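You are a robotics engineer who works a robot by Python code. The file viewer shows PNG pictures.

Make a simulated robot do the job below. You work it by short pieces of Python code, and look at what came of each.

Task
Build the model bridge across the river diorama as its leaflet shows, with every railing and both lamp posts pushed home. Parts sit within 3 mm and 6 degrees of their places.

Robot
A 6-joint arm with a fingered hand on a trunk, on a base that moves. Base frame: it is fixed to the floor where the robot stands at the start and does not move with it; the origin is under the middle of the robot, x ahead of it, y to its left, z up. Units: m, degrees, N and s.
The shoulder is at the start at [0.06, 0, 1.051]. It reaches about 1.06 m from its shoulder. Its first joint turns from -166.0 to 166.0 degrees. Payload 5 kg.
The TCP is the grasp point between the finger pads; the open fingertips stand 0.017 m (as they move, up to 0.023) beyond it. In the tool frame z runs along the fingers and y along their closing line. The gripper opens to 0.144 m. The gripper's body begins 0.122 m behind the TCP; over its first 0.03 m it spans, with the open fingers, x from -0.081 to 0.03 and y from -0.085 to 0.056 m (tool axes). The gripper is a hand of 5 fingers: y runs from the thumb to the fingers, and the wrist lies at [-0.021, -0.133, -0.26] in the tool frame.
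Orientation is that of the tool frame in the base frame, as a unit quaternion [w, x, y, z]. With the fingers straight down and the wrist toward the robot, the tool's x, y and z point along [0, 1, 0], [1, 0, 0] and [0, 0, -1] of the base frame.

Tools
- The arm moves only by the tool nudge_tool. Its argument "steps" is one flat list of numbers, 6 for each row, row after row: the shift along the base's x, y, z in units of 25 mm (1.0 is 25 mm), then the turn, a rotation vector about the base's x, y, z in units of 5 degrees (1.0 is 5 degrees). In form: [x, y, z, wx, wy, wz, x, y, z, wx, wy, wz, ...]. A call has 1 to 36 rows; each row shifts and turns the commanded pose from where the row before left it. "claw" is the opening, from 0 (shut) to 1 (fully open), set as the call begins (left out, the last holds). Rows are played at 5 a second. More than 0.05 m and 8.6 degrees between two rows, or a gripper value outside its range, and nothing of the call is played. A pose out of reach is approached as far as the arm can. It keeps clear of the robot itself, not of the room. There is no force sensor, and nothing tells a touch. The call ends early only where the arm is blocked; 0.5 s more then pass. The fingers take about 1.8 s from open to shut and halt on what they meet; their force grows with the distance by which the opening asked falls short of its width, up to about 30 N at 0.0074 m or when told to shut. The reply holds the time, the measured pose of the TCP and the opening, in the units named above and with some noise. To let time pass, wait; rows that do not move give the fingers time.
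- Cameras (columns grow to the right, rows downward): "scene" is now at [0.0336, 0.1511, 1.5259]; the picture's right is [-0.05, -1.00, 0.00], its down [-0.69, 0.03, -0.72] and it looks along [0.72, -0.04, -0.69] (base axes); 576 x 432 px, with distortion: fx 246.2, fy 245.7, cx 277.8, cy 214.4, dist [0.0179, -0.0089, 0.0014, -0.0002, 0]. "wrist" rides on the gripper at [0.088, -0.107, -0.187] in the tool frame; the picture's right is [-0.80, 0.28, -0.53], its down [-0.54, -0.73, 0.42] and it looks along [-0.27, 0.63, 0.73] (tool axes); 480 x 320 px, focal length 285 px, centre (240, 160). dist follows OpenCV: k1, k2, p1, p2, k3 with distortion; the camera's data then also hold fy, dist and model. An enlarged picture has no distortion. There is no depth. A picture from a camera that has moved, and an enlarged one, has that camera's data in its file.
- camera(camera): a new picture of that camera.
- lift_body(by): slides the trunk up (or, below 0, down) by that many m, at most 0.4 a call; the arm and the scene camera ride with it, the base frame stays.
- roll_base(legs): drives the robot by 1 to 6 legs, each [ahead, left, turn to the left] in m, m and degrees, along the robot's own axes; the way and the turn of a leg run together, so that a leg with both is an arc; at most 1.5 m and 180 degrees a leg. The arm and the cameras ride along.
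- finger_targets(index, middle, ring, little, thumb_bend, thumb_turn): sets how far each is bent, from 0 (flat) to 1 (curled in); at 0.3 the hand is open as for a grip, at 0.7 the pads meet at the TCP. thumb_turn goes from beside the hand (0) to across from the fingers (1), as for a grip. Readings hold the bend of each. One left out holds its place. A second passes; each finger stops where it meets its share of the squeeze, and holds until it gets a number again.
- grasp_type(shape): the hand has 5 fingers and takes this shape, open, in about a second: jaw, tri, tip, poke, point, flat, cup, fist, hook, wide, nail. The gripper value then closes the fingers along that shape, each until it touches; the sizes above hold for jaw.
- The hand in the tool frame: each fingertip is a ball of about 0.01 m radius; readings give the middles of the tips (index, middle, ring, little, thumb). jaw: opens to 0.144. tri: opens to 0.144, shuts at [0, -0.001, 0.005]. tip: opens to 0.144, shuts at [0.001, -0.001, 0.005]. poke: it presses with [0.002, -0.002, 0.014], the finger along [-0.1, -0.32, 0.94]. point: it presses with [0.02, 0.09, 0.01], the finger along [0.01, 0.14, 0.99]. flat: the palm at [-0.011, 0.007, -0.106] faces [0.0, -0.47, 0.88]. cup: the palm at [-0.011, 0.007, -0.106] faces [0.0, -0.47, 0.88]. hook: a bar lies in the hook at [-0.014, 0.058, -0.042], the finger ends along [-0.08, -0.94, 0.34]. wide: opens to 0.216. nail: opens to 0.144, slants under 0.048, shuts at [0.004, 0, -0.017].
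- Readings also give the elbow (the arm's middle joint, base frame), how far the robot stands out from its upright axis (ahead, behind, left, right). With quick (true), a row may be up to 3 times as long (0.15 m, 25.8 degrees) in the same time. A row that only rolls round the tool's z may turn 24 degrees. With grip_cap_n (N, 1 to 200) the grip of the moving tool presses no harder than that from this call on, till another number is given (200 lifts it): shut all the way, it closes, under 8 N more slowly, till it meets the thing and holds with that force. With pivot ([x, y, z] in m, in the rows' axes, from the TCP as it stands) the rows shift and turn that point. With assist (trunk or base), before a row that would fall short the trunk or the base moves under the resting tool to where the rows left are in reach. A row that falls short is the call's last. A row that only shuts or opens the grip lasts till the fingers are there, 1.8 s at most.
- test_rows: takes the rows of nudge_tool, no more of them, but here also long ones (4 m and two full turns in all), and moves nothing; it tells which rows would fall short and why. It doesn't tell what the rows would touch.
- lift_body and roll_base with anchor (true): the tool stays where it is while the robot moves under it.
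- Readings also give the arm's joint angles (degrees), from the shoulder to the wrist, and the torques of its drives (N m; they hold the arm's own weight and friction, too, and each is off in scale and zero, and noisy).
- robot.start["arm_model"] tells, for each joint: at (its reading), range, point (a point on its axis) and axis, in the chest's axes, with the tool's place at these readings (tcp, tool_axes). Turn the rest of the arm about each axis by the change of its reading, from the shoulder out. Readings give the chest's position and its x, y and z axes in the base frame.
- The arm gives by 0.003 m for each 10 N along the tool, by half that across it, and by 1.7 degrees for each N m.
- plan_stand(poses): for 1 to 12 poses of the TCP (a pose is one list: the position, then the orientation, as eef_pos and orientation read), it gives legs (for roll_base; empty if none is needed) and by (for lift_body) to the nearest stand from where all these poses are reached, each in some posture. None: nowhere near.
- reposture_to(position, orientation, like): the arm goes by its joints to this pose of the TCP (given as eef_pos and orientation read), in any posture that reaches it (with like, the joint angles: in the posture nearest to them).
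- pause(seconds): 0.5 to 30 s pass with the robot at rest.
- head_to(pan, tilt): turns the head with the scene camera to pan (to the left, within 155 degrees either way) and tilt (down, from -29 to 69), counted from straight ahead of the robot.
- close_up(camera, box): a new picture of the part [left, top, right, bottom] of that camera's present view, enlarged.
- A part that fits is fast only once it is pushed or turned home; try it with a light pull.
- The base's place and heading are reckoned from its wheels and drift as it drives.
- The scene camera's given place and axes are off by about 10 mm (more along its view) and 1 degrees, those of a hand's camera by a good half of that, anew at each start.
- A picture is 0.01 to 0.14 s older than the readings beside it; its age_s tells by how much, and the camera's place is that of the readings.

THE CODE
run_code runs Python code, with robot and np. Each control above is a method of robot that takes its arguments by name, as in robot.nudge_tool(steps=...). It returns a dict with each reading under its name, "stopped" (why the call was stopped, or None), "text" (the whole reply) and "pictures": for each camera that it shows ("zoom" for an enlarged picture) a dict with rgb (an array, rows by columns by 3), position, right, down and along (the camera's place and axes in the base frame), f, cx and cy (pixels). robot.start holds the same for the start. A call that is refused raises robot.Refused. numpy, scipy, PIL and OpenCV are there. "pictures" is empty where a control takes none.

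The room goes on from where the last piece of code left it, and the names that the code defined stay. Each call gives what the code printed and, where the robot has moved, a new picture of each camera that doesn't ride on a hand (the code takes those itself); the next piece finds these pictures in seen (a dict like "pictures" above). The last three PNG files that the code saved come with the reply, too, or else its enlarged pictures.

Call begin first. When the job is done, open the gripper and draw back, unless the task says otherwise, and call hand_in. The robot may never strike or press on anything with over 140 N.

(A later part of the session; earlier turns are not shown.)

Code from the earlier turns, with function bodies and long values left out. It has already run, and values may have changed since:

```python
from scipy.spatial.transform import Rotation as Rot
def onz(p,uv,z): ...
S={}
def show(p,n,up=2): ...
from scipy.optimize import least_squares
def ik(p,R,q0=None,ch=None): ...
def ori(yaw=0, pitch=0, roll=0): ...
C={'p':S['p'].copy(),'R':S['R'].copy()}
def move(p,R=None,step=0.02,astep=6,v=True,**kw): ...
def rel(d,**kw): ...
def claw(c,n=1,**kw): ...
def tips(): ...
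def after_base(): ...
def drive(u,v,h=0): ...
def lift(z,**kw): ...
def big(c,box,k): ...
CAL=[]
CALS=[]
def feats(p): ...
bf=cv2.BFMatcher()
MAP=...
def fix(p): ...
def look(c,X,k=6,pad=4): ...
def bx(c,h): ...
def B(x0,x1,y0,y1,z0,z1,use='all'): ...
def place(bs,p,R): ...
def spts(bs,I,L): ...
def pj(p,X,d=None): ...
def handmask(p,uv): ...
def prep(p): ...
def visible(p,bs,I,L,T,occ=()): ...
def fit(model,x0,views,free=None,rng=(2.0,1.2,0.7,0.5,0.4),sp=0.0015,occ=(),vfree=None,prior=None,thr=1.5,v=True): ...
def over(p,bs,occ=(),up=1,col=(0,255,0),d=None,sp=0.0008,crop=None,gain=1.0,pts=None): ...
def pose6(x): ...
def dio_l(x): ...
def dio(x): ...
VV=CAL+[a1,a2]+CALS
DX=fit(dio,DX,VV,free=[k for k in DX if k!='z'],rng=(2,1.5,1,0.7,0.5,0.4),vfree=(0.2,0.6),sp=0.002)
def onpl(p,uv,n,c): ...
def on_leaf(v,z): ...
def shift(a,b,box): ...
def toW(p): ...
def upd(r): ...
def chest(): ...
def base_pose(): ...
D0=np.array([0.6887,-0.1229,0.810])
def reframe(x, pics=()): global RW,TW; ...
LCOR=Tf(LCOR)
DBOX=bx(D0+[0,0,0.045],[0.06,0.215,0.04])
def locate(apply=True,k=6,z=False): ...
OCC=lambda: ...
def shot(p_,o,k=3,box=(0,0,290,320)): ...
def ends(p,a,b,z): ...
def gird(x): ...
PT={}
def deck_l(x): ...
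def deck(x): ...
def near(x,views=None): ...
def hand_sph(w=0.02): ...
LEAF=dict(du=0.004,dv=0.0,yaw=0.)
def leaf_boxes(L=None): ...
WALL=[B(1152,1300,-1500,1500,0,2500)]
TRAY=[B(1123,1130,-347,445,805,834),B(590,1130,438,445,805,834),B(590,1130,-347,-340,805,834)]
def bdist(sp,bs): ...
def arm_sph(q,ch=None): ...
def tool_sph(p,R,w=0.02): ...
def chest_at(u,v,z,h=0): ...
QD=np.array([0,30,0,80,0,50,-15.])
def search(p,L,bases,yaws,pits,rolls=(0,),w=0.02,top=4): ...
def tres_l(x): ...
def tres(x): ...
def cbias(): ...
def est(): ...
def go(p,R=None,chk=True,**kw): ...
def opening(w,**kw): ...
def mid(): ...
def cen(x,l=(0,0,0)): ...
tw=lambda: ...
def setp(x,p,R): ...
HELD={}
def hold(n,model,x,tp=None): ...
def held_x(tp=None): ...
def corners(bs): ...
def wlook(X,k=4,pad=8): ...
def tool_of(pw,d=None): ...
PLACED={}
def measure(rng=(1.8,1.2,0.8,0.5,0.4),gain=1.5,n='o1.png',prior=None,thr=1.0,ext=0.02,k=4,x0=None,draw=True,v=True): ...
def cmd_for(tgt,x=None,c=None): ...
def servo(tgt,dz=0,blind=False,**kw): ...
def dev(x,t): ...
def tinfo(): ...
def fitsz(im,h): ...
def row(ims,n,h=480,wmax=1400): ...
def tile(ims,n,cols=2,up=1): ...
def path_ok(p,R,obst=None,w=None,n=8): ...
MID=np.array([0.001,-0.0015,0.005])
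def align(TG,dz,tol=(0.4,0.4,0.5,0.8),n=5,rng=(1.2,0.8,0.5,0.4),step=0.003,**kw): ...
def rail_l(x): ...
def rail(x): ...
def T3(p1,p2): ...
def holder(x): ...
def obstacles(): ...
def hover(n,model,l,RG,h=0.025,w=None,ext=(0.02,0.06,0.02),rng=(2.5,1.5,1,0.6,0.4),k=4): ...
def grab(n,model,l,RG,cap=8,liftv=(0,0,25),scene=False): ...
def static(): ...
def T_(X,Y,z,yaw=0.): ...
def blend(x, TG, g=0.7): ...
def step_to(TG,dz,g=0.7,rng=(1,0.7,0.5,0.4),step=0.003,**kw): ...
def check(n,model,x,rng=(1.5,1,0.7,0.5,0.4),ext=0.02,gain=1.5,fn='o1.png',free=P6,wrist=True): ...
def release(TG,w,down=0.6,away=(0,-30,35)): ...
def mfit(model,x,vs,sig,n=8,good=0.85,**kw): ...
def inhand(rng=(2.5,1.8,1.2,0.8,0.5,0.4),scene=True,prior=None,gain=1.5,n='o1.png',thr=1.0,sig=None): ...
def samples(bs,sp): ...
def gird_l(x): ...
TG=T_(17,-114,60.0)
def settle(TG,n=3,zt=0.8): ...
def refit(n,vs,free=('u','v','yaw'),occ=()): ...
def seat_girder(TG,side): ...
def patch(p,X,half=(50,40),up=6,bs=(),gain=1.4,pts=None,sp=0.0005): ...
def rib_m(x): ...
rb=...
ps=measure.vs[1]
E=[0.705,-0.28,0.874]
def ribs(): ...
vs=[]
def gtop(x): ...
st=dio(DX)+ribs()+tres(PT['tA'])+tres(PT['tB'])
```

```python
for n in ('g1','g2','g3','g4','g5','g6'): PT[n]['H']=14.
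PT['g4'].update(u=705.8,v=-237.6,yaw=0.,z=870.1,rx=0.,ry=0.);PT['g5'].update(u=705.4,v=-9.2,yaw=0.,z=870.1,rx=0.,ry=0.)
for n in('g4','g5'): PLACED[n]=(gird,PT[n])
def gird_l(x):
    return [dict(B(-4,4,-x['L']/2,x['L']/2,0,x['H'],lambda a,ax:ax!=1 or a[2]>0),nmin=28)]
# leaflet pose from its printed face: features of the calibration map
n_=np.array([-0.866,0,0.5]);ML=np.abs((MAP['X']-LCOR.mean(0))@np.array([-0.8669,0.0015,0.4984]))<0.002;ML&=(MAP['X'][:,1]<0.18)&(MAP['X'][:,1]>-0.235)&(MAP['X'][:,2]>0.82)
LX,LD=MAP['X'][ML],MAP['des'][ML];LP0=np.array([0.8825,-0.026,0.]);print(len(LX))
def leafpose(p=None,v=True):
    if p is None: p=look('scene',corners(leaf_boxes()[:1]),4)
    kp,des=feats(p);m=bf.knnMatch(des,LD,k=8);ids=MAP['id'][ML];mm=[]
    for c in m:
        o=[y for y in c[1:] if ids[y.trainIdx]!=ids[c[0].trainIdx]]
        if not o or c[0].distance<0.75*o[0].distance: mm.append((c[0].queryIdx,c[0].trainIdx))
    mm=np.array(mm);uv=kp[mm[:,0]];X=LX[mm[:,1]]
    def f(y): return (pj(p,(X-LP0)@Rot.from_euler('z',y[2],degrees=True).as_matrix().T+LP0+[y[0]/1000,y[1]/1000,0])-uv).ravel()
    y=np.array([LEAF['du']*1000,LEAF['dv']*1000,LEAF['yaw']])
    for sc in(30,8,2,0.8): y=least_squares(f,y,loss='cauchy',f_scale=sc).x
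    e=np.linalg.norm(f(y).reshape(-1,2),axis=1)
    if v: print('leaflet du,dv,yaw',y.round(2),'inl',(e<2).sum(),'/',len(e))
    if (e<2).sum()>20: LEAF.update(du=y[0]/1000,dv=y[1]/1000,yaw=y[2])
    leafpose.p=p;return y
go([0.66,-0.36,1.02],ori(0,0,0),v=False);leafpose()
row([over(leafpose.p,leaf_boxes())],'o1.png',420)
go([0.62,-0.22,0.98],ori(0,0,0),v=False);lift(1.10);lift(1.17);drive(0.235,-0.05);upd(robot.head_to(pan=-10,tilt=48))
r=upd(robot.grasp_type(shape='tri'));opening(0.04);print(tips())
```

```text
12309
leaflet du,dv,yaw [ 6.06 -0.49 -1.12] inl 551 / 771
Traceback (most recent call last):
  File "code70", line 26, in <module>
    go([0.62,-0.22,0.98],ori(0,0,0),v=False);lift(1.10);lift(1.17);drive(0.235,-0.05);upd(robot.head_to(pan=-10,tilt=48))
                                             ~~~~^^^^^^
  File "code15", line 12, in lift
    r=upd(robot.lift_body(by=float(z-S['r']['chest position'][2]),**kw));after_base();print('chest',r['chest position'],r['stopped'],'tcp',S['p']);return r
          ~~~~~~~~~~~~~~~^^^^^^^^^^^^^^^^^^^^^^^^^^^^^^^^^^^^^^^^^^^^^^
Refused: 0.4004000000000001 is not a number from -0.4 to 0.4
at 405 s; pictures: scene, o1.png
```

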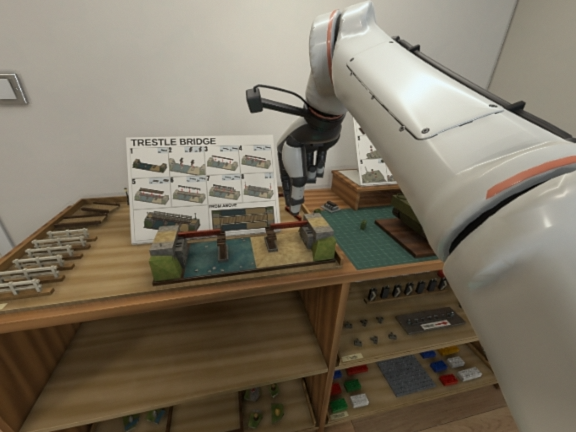

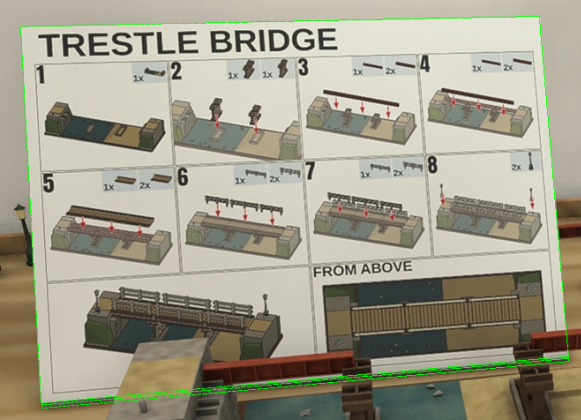

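```python
def lift(z,**kw):
    for i in range(2):
        d=float(np.clip(z-S['r']['chest position'][2],-0.39,0.39))
        if abs(d)<0.004: break
        r=upd(robot.lift_body(by=d,**kw));after_base()
        if r['stopped']: print('lift stopped',r['stopped']);break
    print('chest z',S['r']['chest position'][2],'tcp',S['p'])
lift(1.17);go([0.66,-0.22,1.25],ori(0,0,0),v=False);drive(0.235,-0.05);upd(robot.head_to(pan=-10,tilt=48))
x_=locate()
r=upd(robot.grasp_type(shape='tri'));opening(0.045);print(tips())
def leaf_grip(depth=0.018,dv=0.):
    b=leaf_boxes()[0];G=b['c']+b['R']@[0,dv,0.15-depth];return G,ori(LEAF['yaw'],30,0)
G,RG=leaf_grip();print(G,ik(G,RG),ik(G+[0,0.1,0],RG))
go([0.80,-0.05,1.2],ori(0,15,0),v=False);go(G-RG[:,2]*0.06,RG,chk=False)
pw=big('wrist',[100,100,300,300],3);ps=look('scene',bx(G,[0.05,0.1,0.08]));leafpose(big('wrist',[0,100,280,320],2))
row([over(pw,leaf_boxes()[:1],pts=np.r_[tips()[[0,1,4]]@est()[1].T+est()[0],[G]]),over(ps,leaf_boxes()[:1])],'o1.png')
```

```text
chest z 1.1728 tcp [ 0.6212 -0.2195  1.4509]
base [ 0.2344 -0.0476 -0.2501] None tcp [ 0.7937 -0.0462  1.2514]
{'u': '687.76±0.10', 'v': '-121.67±0.06', 'yaw': '-0.00±0.04'} n 812 inl 0.84
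[[ 0.012   0.0319  0.0054]
 [-0.0119  0.0304  0.0054]
 [-0.0348 -0.0102 -0.0783]
 [-0.052  -0.0116 -0.0875]
 [-0.0005 -0.0342  0.0046]]
[ 0.934  -0.0274  1.0583] (array([ -0.2786,  37.7441,   0.    ,  68.4811, -22.5009,  78.9085, -21.1705]), np.float64(1.5923020156546764e-13)) (array([ -8.9925,  39.2169,   0.    ,  66.0907, -24.1028,  80.1836, -12.5509]), np.float64(3.389908484906049e-13))
at [ 0.9641 -0.0293  1.1105] err [0.3 0.1 1.8] [0.  0.  0.1] w 0.0466 q [-0.1, 42.6, 0.0, 53.2, -27.5, 92.2, -26.6]
leaflet du,dv,yaw [81.08 64.76 32.12] inl 0 / 29
at 425 s; pictures: scene, o1.png
```

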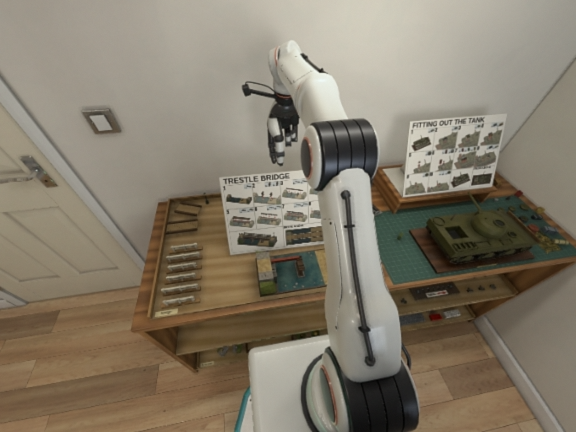

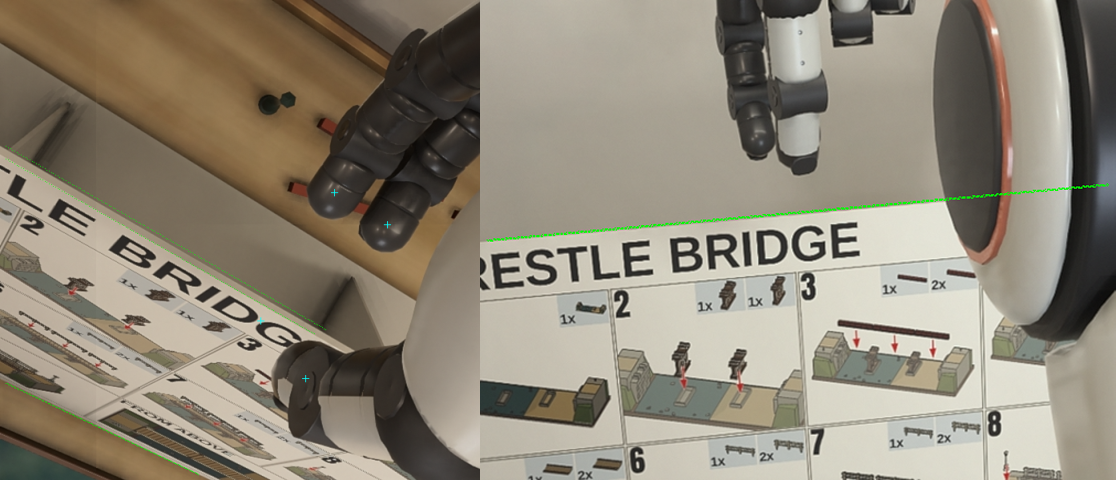

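```python
G,RG=leaf_grip(0.012)
go(G,RG,chk=False,step=0.01)
r=claw(0,grip_cap_n=15);print(r['grip_width'],tips()[[0,1,4]])
LB=bx([0.86,0.07,0.94],[0.075,0.11,0.13])
leafpose(look('scene',LB,4))
rel([0,0,1],v=False);rel([-2,25,0],step=0.003)
leafpose(look('scene',LB+[0,0.025,0],4));print(tips()[[0,1,4]])
row([over(leafpose.p,leaf_boxes()),big('wrist',[0,80,300,320],2)],'o1.png')
```

```text
at [ 0.9367 -0.0284  1.064 ] err [0.7 0.2 1.5] [0.  0.  0.1] w 0.0466 q [-0.1, 37.7, 0.0, 67.7, -22.8, 80.0, -21.8]
0.0 [[ 0.0124  0.0055  0.0063]
 [-0.0139  0.0069  0.0047]
 [-0.0002 -0.0121  0.0038]]
leaflet du,dv,yaw [ 4.14 -1.14 -0.97] inl 295 / 359
at [ 0.9358 -0.0039  1.0645] err [-0.4  0.7  2. ] [ 0.1 -0.   0.1] w 0.0 q [-2.4, 37.4, 0.0, 68.0, -23.2, 79.9, -19.5]
leaflet du,dv,yaw [ 4.28 21.96  1.61] inl 305 / 380
[[ 0.0124  0.0055  0.0063]
 [-0.0139  0.0069  0.0047]
 [-0.0002 -0.0121  0.0038]]
at 433 s; pictures: scene, o1.png
```

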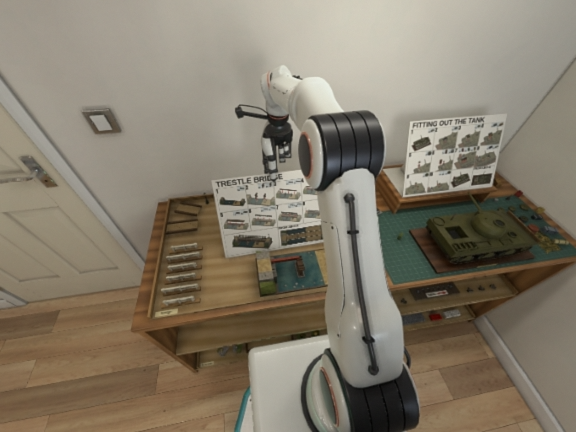

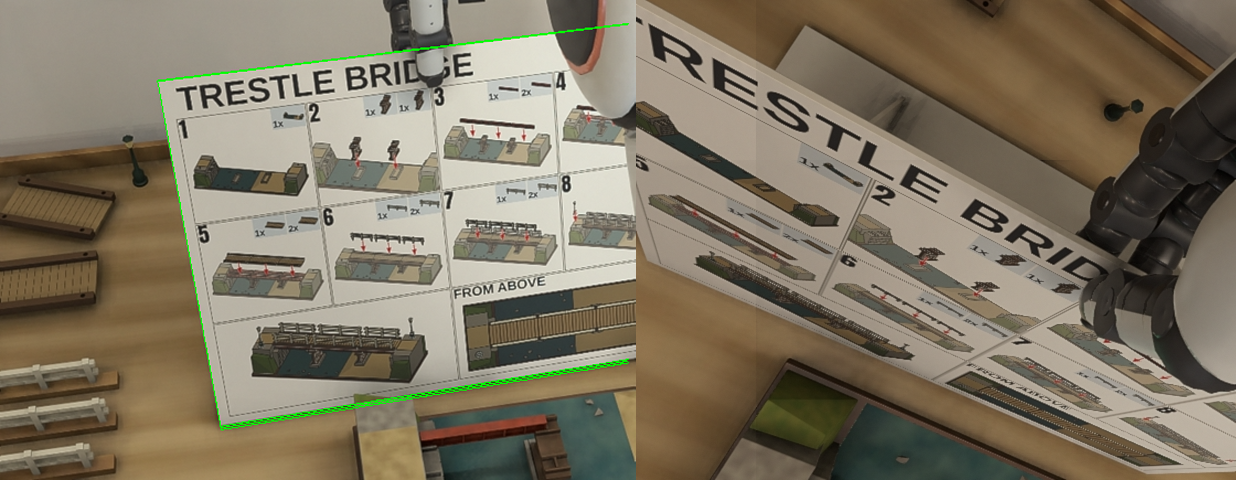

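```python
def slide_leaf(du,dv,yaw=0.,maxn=14):
    for i in range(maxn):
        e=np.array([du-LEAF['du'],dv-LEAF['dv']]);ey=yaw-LEAF['yaw']
        if np.abs(e).max()<0.002 and abs(ey)<0.8: return True
        st=np.clip(e,[-0.004,-0.02],[0.004,0.02]);dy=np.clip(ey*0.8,-2,2)
        c=np.array([0.8825+LEAF['du'],-0.026+LEAF['dv'],0]);Rz=Rot.from_euler('z',dy,degrees=True).as_matrix()
        r=move(Rz@(C['p']-c)+c+[st[0],st[1],0],Rz@C['R'],step=0.003,astep=0.7,v=False)
        if r['stopped']: return False
        old=dict(LEAF);LEAF.update(du=LEAF['du']+st[0],dv=LEAF['dv']+st[1])
        y=leafpose(look('scene',LB+[0,LEAF['dv'],0],4))
        if abs(LEAF['yaw']-yaw)>5 or abs(y[1]/1000-LEAF['dv'])>1e-6: print('check');return False
    return False
print(slide_leaf(0.002,0.097))
row([over(leafpose.p,leaf_boxes()),big('wrist',[0,80,300,320],2)],'o1.png')
```

```text
leaflet du,dv,yaw [ 2.65 41.08  1.03] inl 274 / 362
leaflet du,dv,yaw [ 2.01 61.74  0.34] inl 279 / 362
leaflet du,dv,yaw [ 2.6  80.93  0.46] inl 294 / 378
leaflet du,dv,yaw [ 2.04 97.48  0.07] inl 304 / 388
True
at 440 s; pictures: scene, o1.png
```

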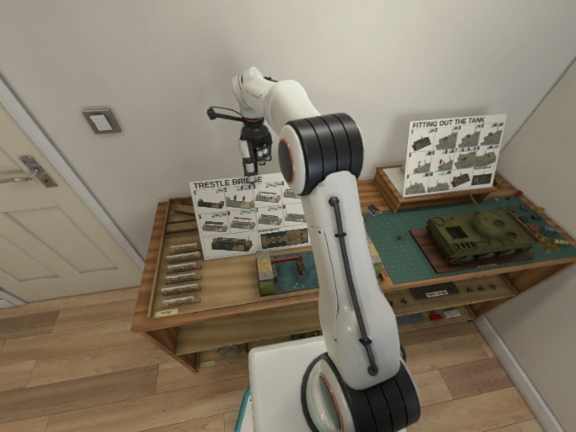

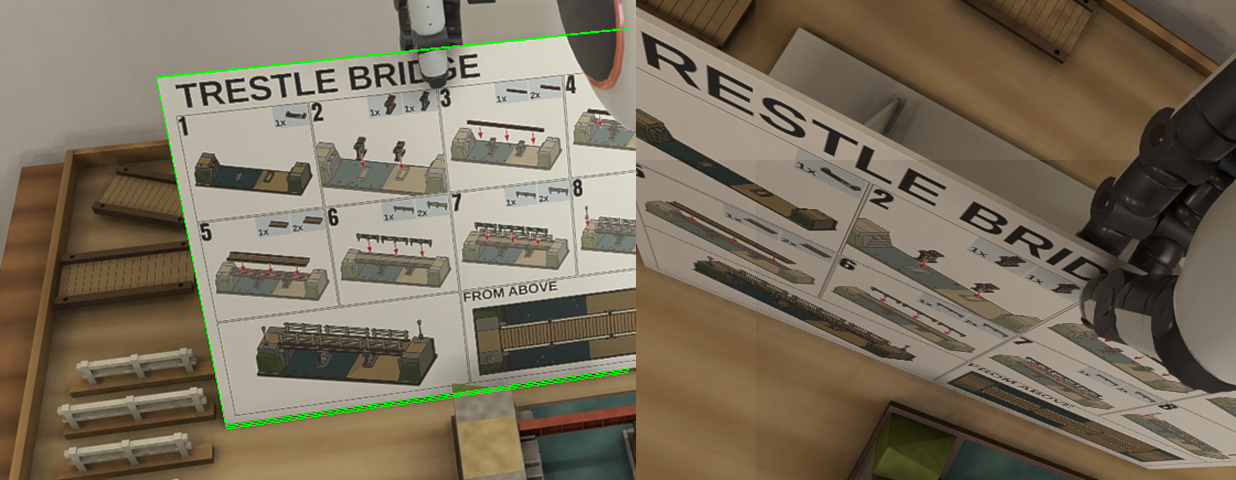

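```python
rel([0,0,-1],v=False);opening(0.04);move(C['p']-C['R'][:,2]*0.06,step=0.008,v=False)
leafpose(look('scene',LB+[0,LEAF['dv'],0],4))
print('pedestal',onz(CALS[1],(1148,230),0.805),onz(CALS[1],(1300,378),0.805),'engine',onz(CALS[1],(1170,380),0.805),'can',onz(CALS[1],(1108,445),0.805))
upd(robot.grasp_type(shape='tip'));opening(0.019)
go([0.85,-0.10,1.2],ori(0,10,0),v=False);go([0.80,-0.2,1.15],ori(0,0,0),v=False);drive(0.235,-0.27);upd(robot.head_to(pan=5,tilt=48));go([0.80,-0.45,1.12],ori(0,0,0),v=False);x_=locate();leafpose()
x=PT['g3']
for off in (0,):
    for roll in (0,5,10,15):
        RG=ori(x['yaw'],-3,roll);G=cen(x,(0,off,10.3));ts=tool_sph(G-RG@MID,RG,0.018);q=ik(G-RG@MID,RG)[0]
        print(off,roll,round(bdist(ts,leaf_boxes())*1000),round(bdist(ts,WALL)*1000),round(bdist(ts,TRAY)*1000),round(bdist(arm_sph(q),leaf_boxes())*1000),q.round(0))
ps=look('scene',bx([0.98,-0.22,0.82],[0.15,0.13,0.02]));row([over(ps,gird(PT['g1'])+gird(PT['g2'])+gird(PT['g3'])+gird(PT['g6']),occ=leaf_boxes())],'o1.png')
```

```text
leaflet du,dv,yaw [ 0.29 97.7  -0.12] inl 302 / 397
pedestal [ 1.1208 -0.5415  0.805 ] [ 0.898  -0.5458  0.805 ] engine [ 0.9276 -0.4571  0.805 ] can [ 0.8745 -0.3811  0.805 ]
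base [ 0.2332 -0.2705 -0.2652] None tcp [ 0.7973 -0.4208  1.1504]
{'u': '688.06±0.10', 'v': '-124.18±0.06', 'yaw': '-0.11±0.04'} n 850 inl 0.8
leaflet du,dv,yaw [ 0.38 97.72 -0.14] inl 369 / 460
0 0 31 35 21 81 [  2.  54.   0.  82.  30.   6. -35.]
0 5 43 34 21 104 [  4.  55.   0.  81.  58.  10. -64.]
0 10 59 34 16 126 [  6.  56.   0.  80.  66.  16. -74.]
0 15 76 33 9 148 [  8.  57.   0.  79.  69.  22. -78.]
at 458 s; pictures: scene, o1.png
```

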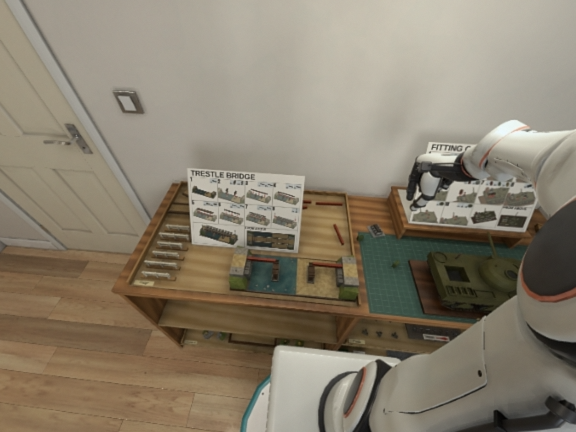

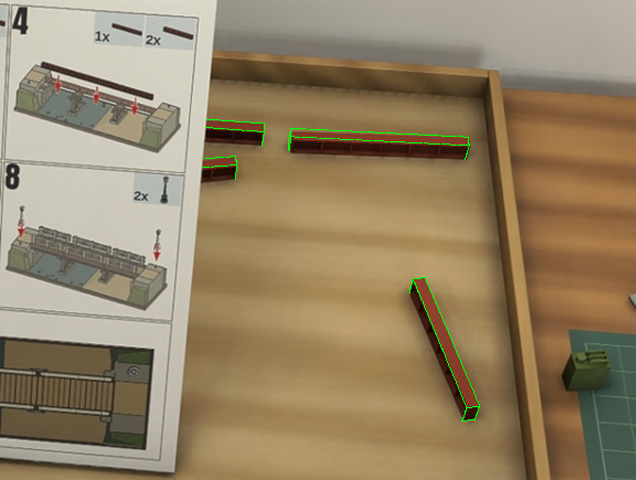

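```python
go([0.85,-0.29,1.20],ori(0,0,0),v=False);lift(0.98)
RG=ori(PT['g3']['yaw'],-3,2);l=(0,0,10.6)
go([1.02,-0.27,0.93],RG,v=False)
q=hover('g3',gird,l,RG,h=0.03,w=0.019)
if q>0.6:
    RG=ori(PT['g3']['yaw'],-3,2);x=grab('g3',gird,l,RG,cap=14,liftv=(-10,0,40),scene=True)
```

```text
chest z 0.981 tcp [ 0.8521 -0.2898  1.0103]
{'u': '1059.76±0.10', 'v': '-268.64±0.05', 'yaw': '2.87±0.16'} n 229 inl 0.92
width 0.0056 ([2.7, 10.1, 4.6], [0.7, -13.9, 4.3], array([178. ,  -2.9,  90.1]))
inhand {'u': 1050.4, 'v': -267.8, 'z': 854.9, 'yaw': 6.8, 'ry': 0.4, 'rx': 0.1} q 0.84
[ 1.4 -2.1 17.6] ([2.7, 10.1, 4.6], [0.9, -13.2, 4.7], array([178.2,  -3.6,  86.1]))
at 475 s; pictures: scene, o0.png, o1.png
```

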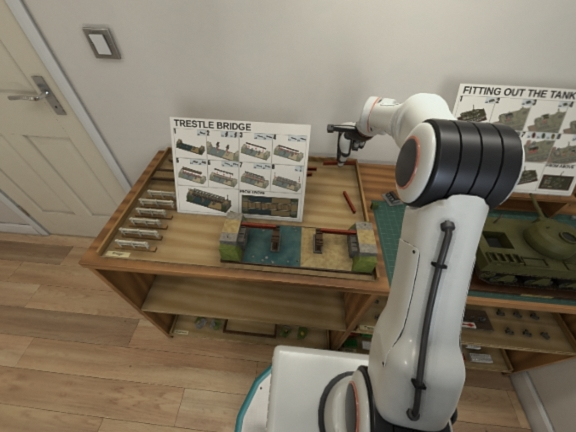

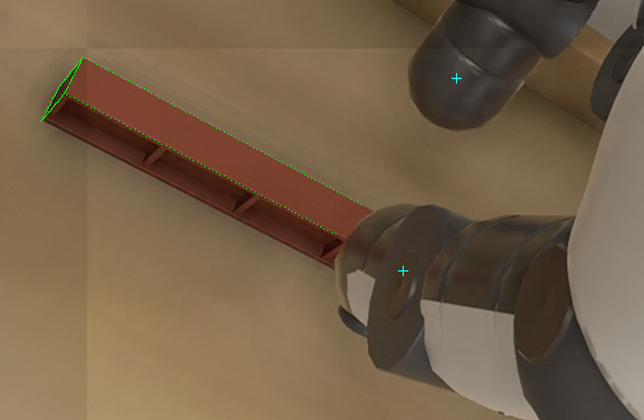

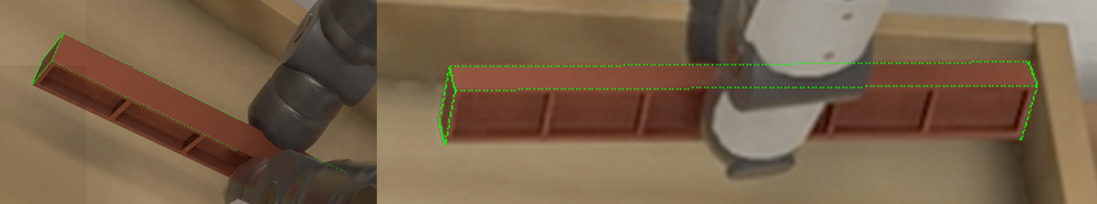

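```python
def to_bridge(v,R,u=0.12,chest_z=0.72,dvb=0.0,z=0.97):
    bu,bv,_=base_pose()
    go([0.69+bu-u,bv-dvb,max(z,1.0)],R,v=False)
    drive(u,v+dvb)
    if abs(S['r']['chest position'][2]-chest_z)>0.01: lift(chest_z,anchor=True)
    upd(robot.head_to(pan=-13,tilt=28 if chest_z<0.8 else 38))
    go([0.695,v,z+0.005],R,v=False);go([0.695,v,z],R,v=False);return locate()
OCC=lambda:ribs()+[b for m,x in PLACED.values() for b in m(x)]
go([0.98,-0.275,0.96],RG,v=False)
x_=to_bridge(-0.123,ori(-3,-3,2))
x=inhand(n='o0.png')
TG=T_(17,0,60.1)
servo(TG,28,blind=True,step=0.008,v=False);x=measure(v=False);print(dev(x,TG),tinfo(),fit.q)
refit('tA',measure.vs,occ=gird(x));refit('tB',measure.vs,occ=gird(x))
```

```text
base [ 0.1215 -0.1231 -0.0572] None tcp [ 0.6919 -0.1221  1.0004]
chest z 0.7211 tcp [ 0.692  -0.1223  1.0008]
{'u': '689.14±0.13', 'v': '-123.68±0.05', 'yaw': '-0.04±0.05'} n 701 inl 0.84
inhand {'u': 693.2, 'v': -121.6, 'z': 952.1, 'yaw': -0.0, 'ry': 2.0, 'rx': 0.1} q 0.79
{'u': 0.78, 'v': -1.02, 'z': 27.42, 'yaw': -0.03, 'ry': -0.76, 'rx': -0.09} ([2.7, 10.1, 4.6], [0.2, -12.7, 3.6], array([178.4,  -4.4,  87.6])) 0.8575082206795762
{'u': '688.55±0.25', 'v': '-185.03±0.07', 'yaw': '179.85±0.24'} n 2101 inl 0.87
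{'u': '689.07±0.10', 'v': '-60.63±0.05', 'yaw': '179.85±0.13'} n 2103 inl 0.87
at 489 s; pictures: scene, o0.png, o1.png
```

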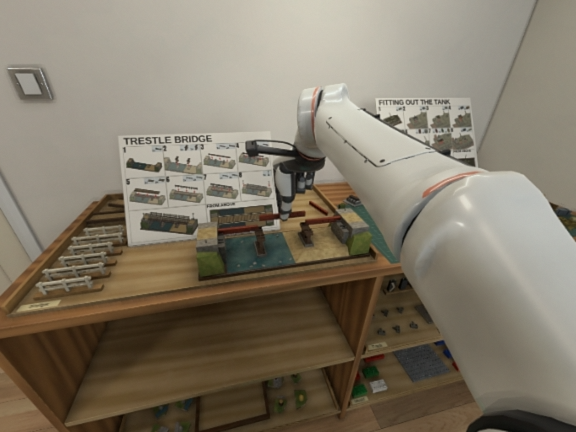

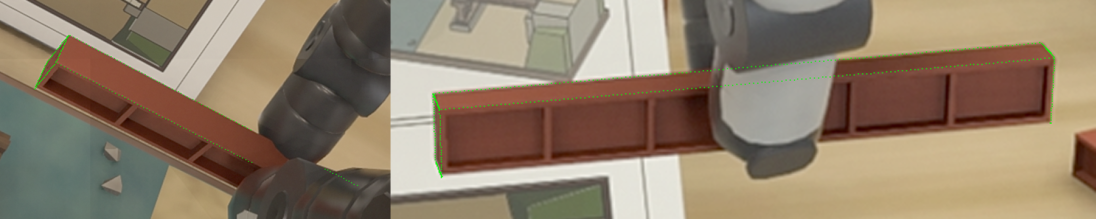

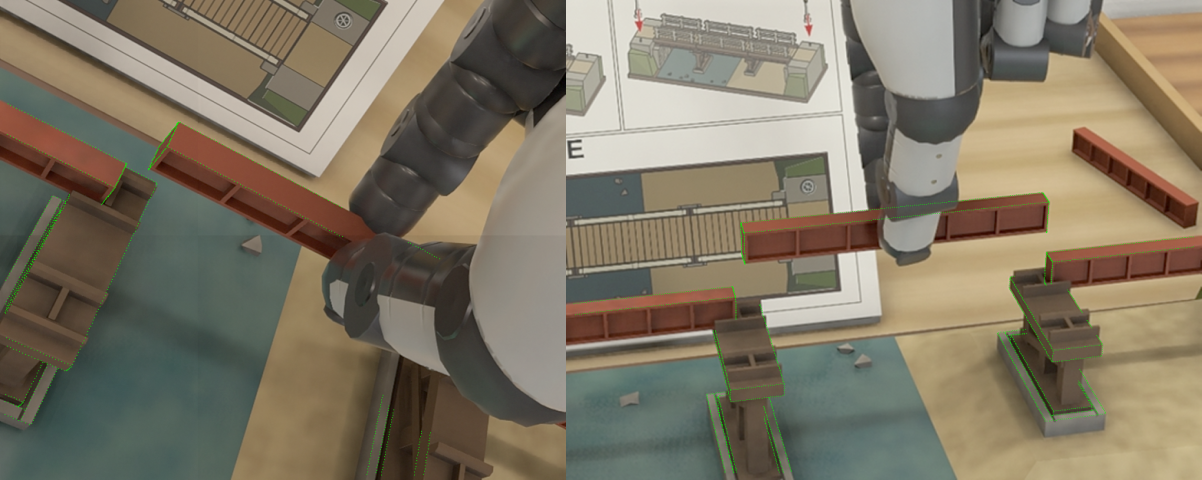

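```python
TG=T_(17.1,0.07,60.1)
ok=seat_girder(TG,0);print(ok)
if ok: x=release(TG,0.016,down=0.4,away=(10,-45,40))
```

```text
22 {'u': 0.41, 'v': -0.28, 'z': 21.3, 'yaw': -0.02, 'ry': -0.15, 'rx': -0.02} ([2.7, 10.1, 4.6], [0.2, -12.7, 3.6]) 0.85
12 {'u': 0.82, 'v': 0.61, 'z': 12.16, 'yaw': -0.2, 'ry': -2.84, 'rx': 0.02} ([2.7, 10.1, 4.6], [0.2, -12.7, 3.6]) 0.87
8 {'u': -1.24, 'v': 0.61, 'z': 8.29, 'yaw': 0.28, 'ry': 2.63, 'rx': 0.17} ([2.7, 10.1, 4.6], [0.2, -12.7, 3.6]) 0.87
7.3 {'u': -0.42, 'v': 0.67, 'z': 7.1, 'yaw': 0.17, 'ry': 0.92, 'rx': 0.17} ([2.7, 10.1, 4.6], [0.2, -12.7, 3.6]) 0.87
7.3 {'u': 0.02, 'v': -0.67, 'z': 8.09, 'yaw': -0.11, 'ry': 0.14, 'rx': -0.04} ([2.7, 10.1, 4.6], [0.2, -12.7, 3.6]) 0.86
7.3 {'u': 0.2, 'v': -0.04, 'z': 6.3, 'yaw': -0.12, 'ry': 0.2, 'rx': -0.01} ([2.7, 10.1, 4.6], [0.2, -12.7, 3.6]) 0.88
3.0 {'u': -0.49, 'v': 0.17, 'z': 3.45, 'yaw': -0.18, 'ry': 0.08, 'rx': -0.07} ([2.7, 10.1, 4.6], [0.2, -12.7, 3.6]) 0.88
0.0 {'u': 0.22, 'v': -0.23, 'z': 0.28, 'yaw': -0.25, 'ry': -0.02, 'rx': -0.09} ([2.7, 10.1, 4.6], [0.2, -12.7, 3.6]) 0.86
True
([0.3, 18.4, 5.8], [-0.1, -19.8, 3.8])
placed g3 {'u': 0.23, 'v': -0.25, 'z': 0.14, 'yaw': -0.23, 'ry': -0.76, 'rx': -0.15} 0.87
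at 500 s; pictures: scene, o1.png
```

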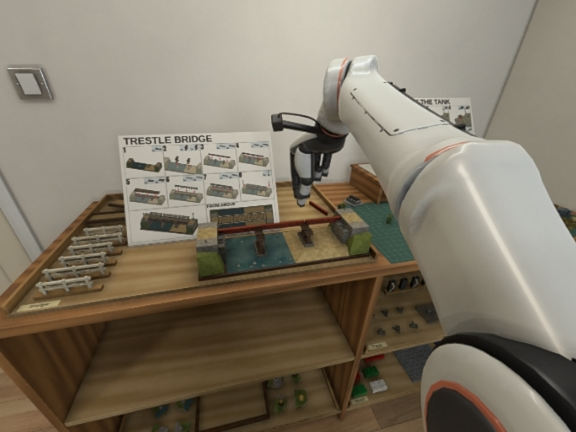

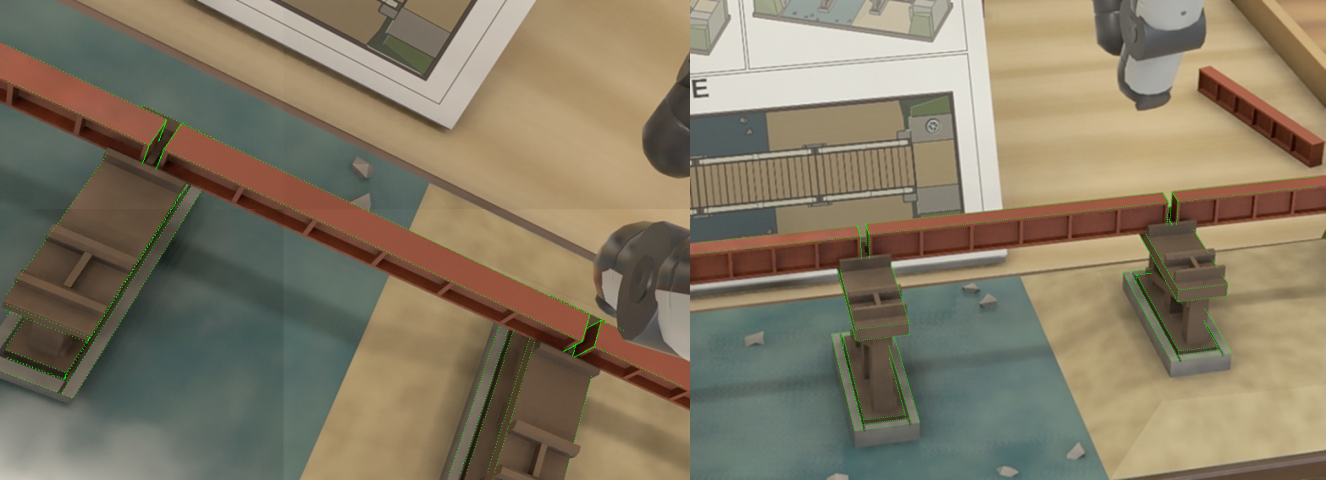

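```python
PT['g3'].update(ry=0.,rx=0.);PLACED['g3']=(gird,PT['g3'])
opening(0.019);lift(0.95);drive(0.17,-0.30);upd(robot.head_to(pan=3,tilt=42));go([0.76,-0.36,1.15],ori(-20,0,0),v=False);x_=locate()
x=PT['g6']
for yaw in (x['yaw'],x['yaw']+180):
    for roll in (0,8,-8):
        RG=ori(yaw,-3,roll);G=cen(x,(0,0,10.3));ts=tool_sph(G-RG@MID,RG,0.018);q0=QD.copy();q0[4]=min(yaw*0.8,10);q0[6]=-15-yaw*1.2;q,e=ik(G-RG@MID,RG,q0)
        print(round(yaw),roll,round(bdist(ts,leaf_boxes())*1000),round(bdist(ts,TRAY)*1000),round(bdist(arm_sph(q),leaf_boxes())*1000),q.round(0),round(e,1))
```

```text
chest z 0.9533 tcp [ 0.7151 -0.1712  1.184 ]
base [ 0.1702 -0.301  -0.0431] None tcp [ 0.7663 -0.3493  1.1845]
{'u': '688.23±0.11', 'v': '-123.77±0.05', 'yaw': '-0.01±0.04'} n 718 inl 0.92
-75 0 20 4 22 [-13.  34.   0.  82. -67.  81.  83.] 0.0
-75 8 9 4 51 [-13.  29.   0.  92. -67.  70.  95.] 0.0
-75 -8 7 4 -11 [-13.  40.   0.  72. -69.  93.  70.] 0.0
105 0 110 3 221 [  11.   58.    0.   42.   -6.  122. -158.] 0.0
105 8 110 3 214 [   9.   75.    0.   12.  -26.  151. -165.] 3.7
105 -8 109 2 231 [  12.   49.    0.   57.    4.  108. -160.] 0.0
at 509 s; pictures: scene, 1396_zoom.png, 1397_zoom.png
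```

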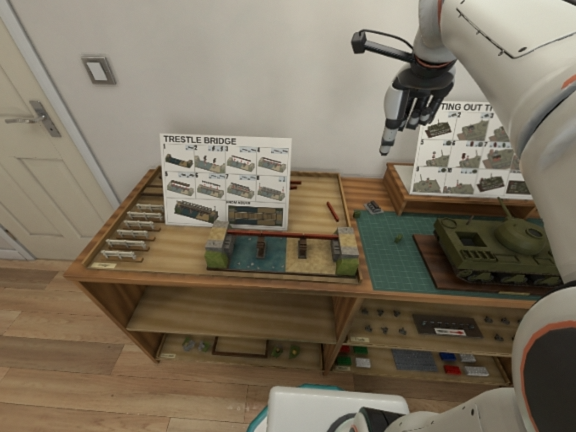

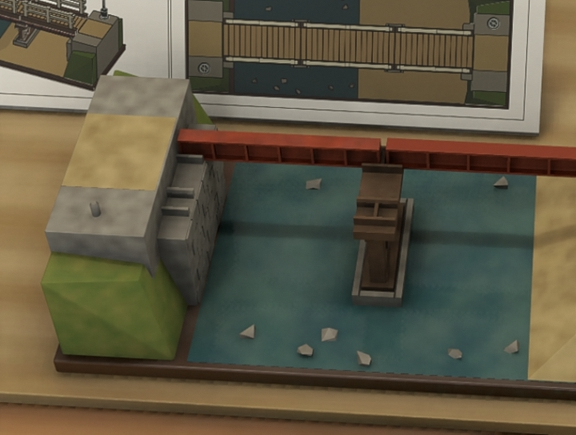

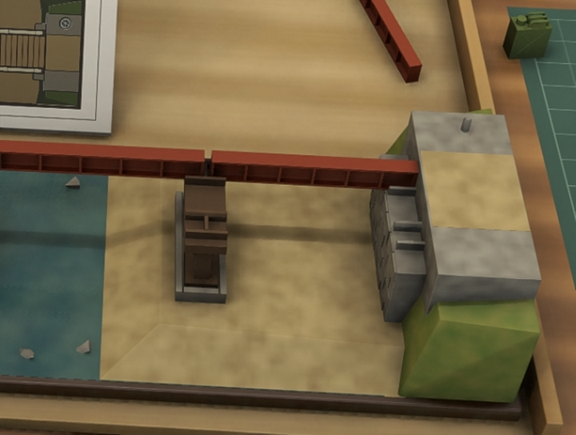

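```python
MINCL=0.0015
RG=ori(PT['g6']['yaw'],-3,2);l=(0,2,10.6)
go([0.84,-0.34,1.0],ori(-60,0,2),v=False);go([0.88,-0.32,0.90],RG,v=False)
q=hover('g6',gird,l,RG,h=0.03,w=0.016)
if q>0.6:
    RG=ori(PT['g6']['yaw'],-3,2);x=grab('g6',gird,l,RG,cap=14,liftv=(0,-3,45),scene=True)
MINCL=0.004
```

```text
{'u': '891.75±0.06', 'v': '-299.68±0.12', 'yaw': '-74.38±0.22'} n 208 inl 0.91
width 0.0019 ([1.9, 10.9, 6.0], [-0.1, -11.5, 3.8], array([178. ,  -3. ,  90.2]))
inhand {'u': 891.8, 'v': -305.5, 'z': 859.3, 'yaw': -74.5, 'ry': -3.9, 'rx': -7.6} q 0.4
[-3.  -0.  17.8] ([3.6, 10.7, 6.0], [-0.1, -11.5, 3.8], array([170.5,   1. ,  90.3]))
at 521 s; pictures: scene, o0.png, o1.png
```

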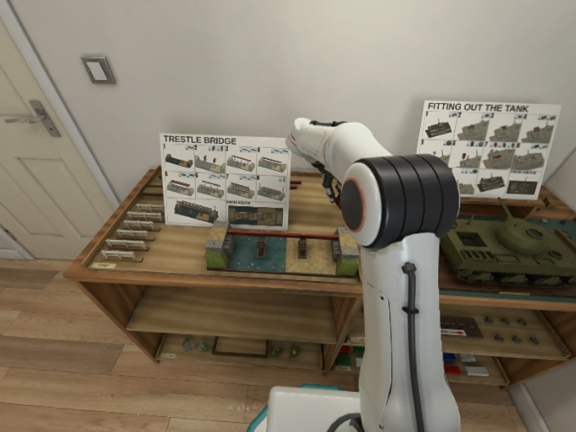

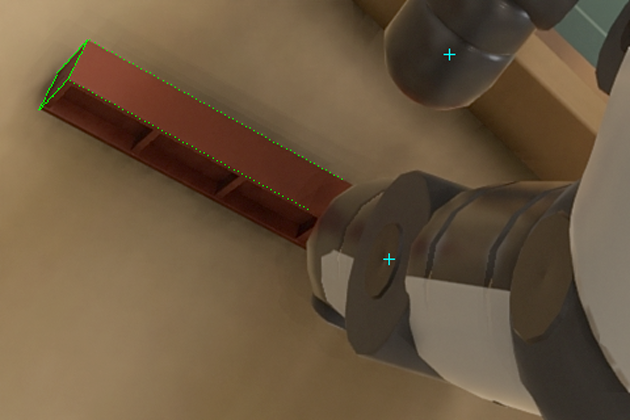

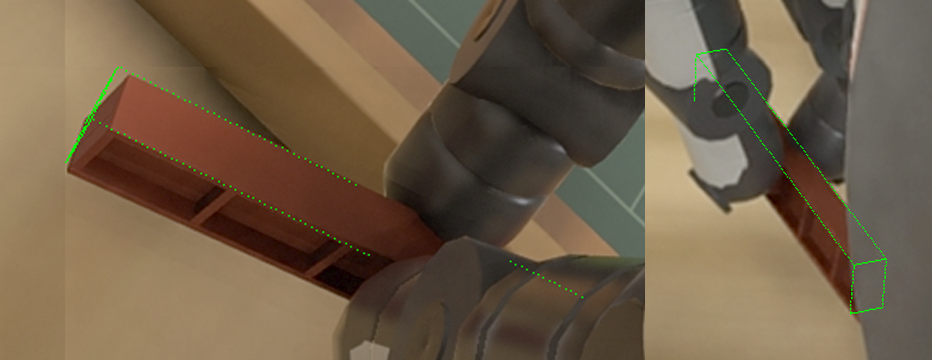

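```python
def from_tips(l,roll):
    t=tips();a,b=t[0],t[4];X=(a-b)/np.linalg.norm(a-b);Y=Rot.from_euler('y',-roll,degrees=True).as_matrix()@[1,0,0];Y=Y-X*(X@Y);Y/=np.linalg.norm(Y);R=np.stack([X,Y,np.cross(X,Y)],1)
    HELD['R']=R;HELD['p']=(a+b)/2-R@np.array(l)/1000
from_tips(l,2);print(HELD['p'],tinfo())
go([0.86,-0.32,0.98],RG,v=False)
x_=to_bridge(-0.237,ori(-5,-3,2))
x=inhand(n='o0.png')
TG=T_(-17,-114.1,60.1)
servo(dict(TG,v=TG['v']+3),30,blind=True,step=0.008,v=False);x=measure(v=False);print(dev(x,TG),tinfo(),fit.q)
```

```text
[-0.0006 -0.0011  0.0154] ([3.6, 10.7, 6.0], [-0.1, -11.5, 3.8], array([178.9,  -5.6,  80.5]))
base [ 0.1199 -0.2364 -0.0466] None tcp [ 0.6895 -0.2367  1.0008]
chest z 0.7219 tcp [ 0.6898 -0.2369  1.0012]
{'u': '688.72±0.13', 'v': '-123.99±0.05', 'yaw': '-0.04±0.05'} n 700 inl 0.84
inhand {'u': 695.1, 'v': -237.2, 'z': 952.9, 'yaw': -2.7, 'ry': 1.1, 'rx': -0.0} q 0.71
{'u': 1.97, 'v': 3.87, 'z': 28.43, 'yaw': -0.09, 'ry': -1.08, 'rx': 0.26} ([2.0, 11.0, 5.6], [2.1, -11.9, 4.7], array([178.3,  -3.3,  87.9])) 0.8476990504017531
at 536 s; pictures: scene, o0.png, o1.png
```

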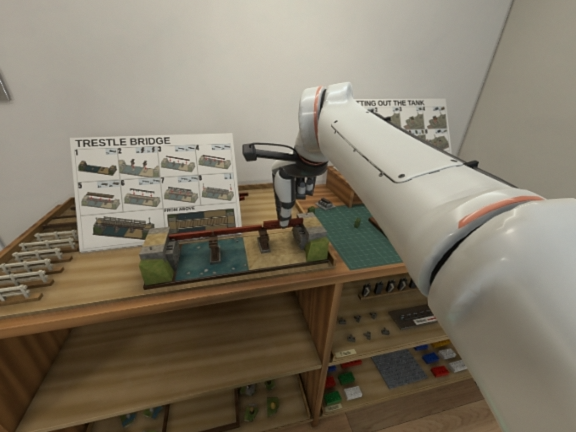

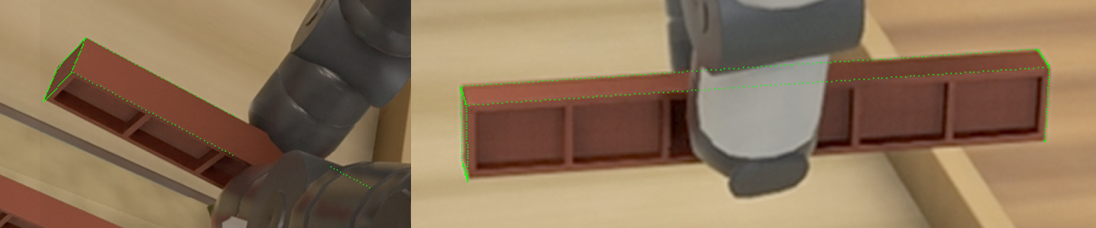

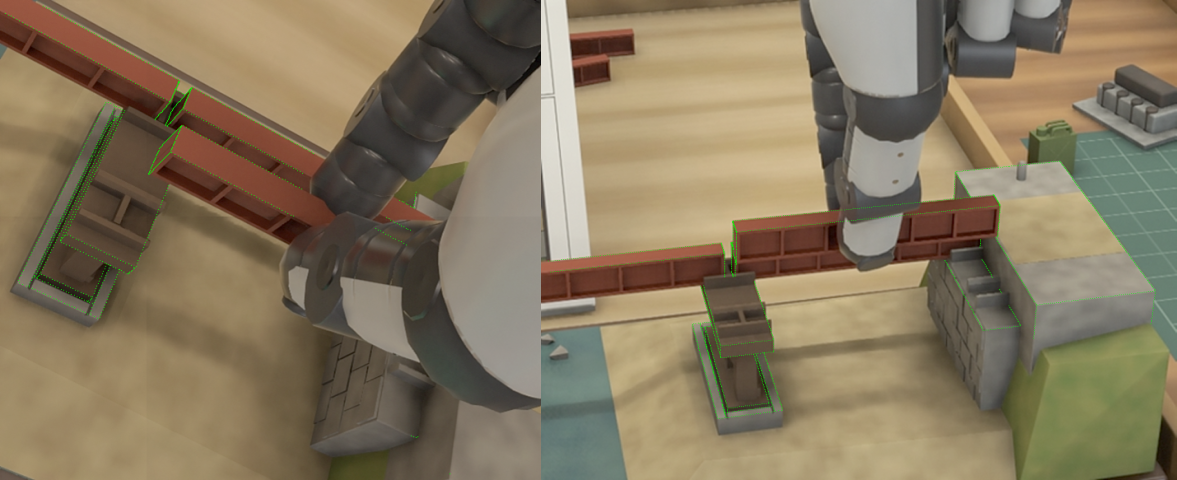

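```python
ok=seat_girder(TG,+1);print(ok)
if ok: x=release(TG,0.0105,down=0.4,away=(25,-45,40))
```

```text
22 {'u': -0.48, 'v': 0.1, 'z': 21.96, 'yaw': -0.12, 'ry': -0.15, 'rx': -0.04} ([2.0, 11.0, 5.6], [2.1, -11.9, 4.7]) 0.87
12 {'u': -0.08, 'v': -0.83, 'z': 11.93, 'yaw': 0.31, 'ry': -0.46, 'rx': -0.11} ([2.0, 11.0, 5.6], [2.1, -11.9, 4.7]) 0.84
8 {'u': -0.32, 'v': 0.05, 'z': 8.26, 'yaw': -0.23, 'ry': -0.0, 'rx': -0.01} ([2.0, 11.0, 5.6], [2.1, -11.9, 4.7]) 0.84
3.0 {'u': -0.45, 'v': 0.5, 'z': 3.82, 'yaw': -0.49, 'ry': -0.3, 'rx': -0.94} ([2.0, 11.0, 5.6], [2.1, -11.9, 4.7]) 0.84
False
at 539 s; pictures: scene, o1.png
```

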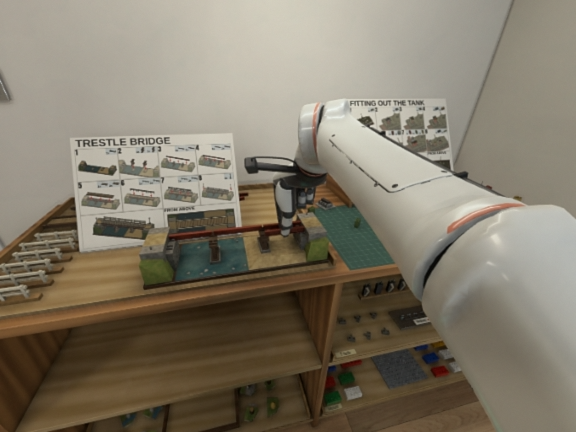

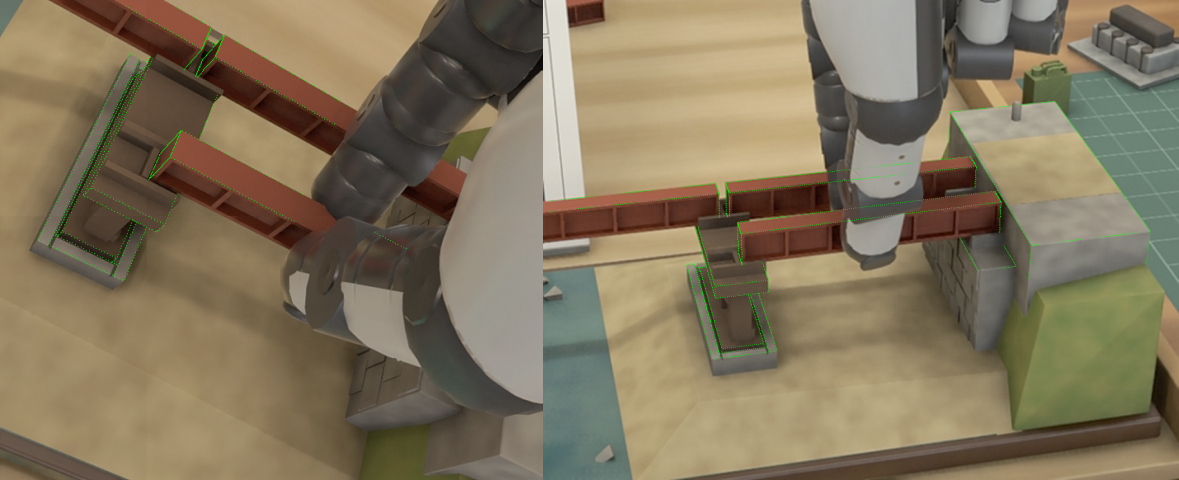

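```python
def enter(TG,tries=4,top=7.0,half=50):
    R1=(1.5,1,0.7,0.5,0.4);k=half/57.3
    for t in range(tries):
        d=dev(measure.x,TG)
        if d['z']<top-1.5: rel([0,0,top-d['z']],v=False,step=0.002);measure(v=False,rng=R1)
        for i in range(6):
            d=dev(measure.x,TG)
            if abs(d['u'])+abs(d['yaw'])*k<0.5 and abs(d['v'])<0.6 and abs(d['rx'])<0.6 and abs(d['ry'])<2.5 and fit.q>0.7: break
            step_to(TG,top,g=0.7,rng=R1)
        x=step_to(TG,2.8,g=0.5);d=dev(x,TG)
        if d['z']+abs(d['rx'])*k>4.0: continue
        x=step_to(TG,0.0,g=0.3);d=dev(x,TG)
        if d['z']+abs(d['rx'])*k<1.6: return True
    return False
def seat_girder(TG,side):
    t=dict(TG,v=TG['v']+2*side);R1=(1.5,1,0.7,0.5,0.4)
    step_to(t,22,g=1,rng=R1,step=0.004);step_to(t,12,g=0.8,rng=R1,step=0.004);step_to(TG,8,g=1,rng=R1)
    return enter(TG,half=HELD['x']['L']/2)
ok=enter(TG);print(ok)
if ok: x=release(TG,0.0105,down=0.4,away=(25,-45,40))
```

```text
7.0 {'u': -0.4, 'v': 0.03, 'z': 6.38, 'yaw': 0.1, 'ry': 0.17, 'rx': 0.32} ([2.0, 11.0, 5.6], [2.1, -11.9, 4.7]) 0.84
2.8 {'u': -0.63, 'v': -0.28, 'z': 2.98, 'yaw': -0.67, 'ry': 0.58, 'rx': -0.74} ([2.0, 11.0, 5.6], [0.8, -12.3, 5.2]) 0.82
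0.0 {'u': -0.4, 'v': -0.55, 'z': 0.4, 'yaw': -0.47, 'ry': 0.52, 'rx': -0.28} ([2.0, 11.0, 5.6], [0.8, -12.3, 5.2]) 0.85
True
([0.4, 16.2, 5.5], [0.2, -16.8, 4.9])
placed g6 {'u': 0.1, 'v': -0.61, 'z': 0.19, 'yaw': -0.22, 'ry': -0.21, 'rx': -0.27} 0.88
at 547 s; pictures: scene, o1.png
```

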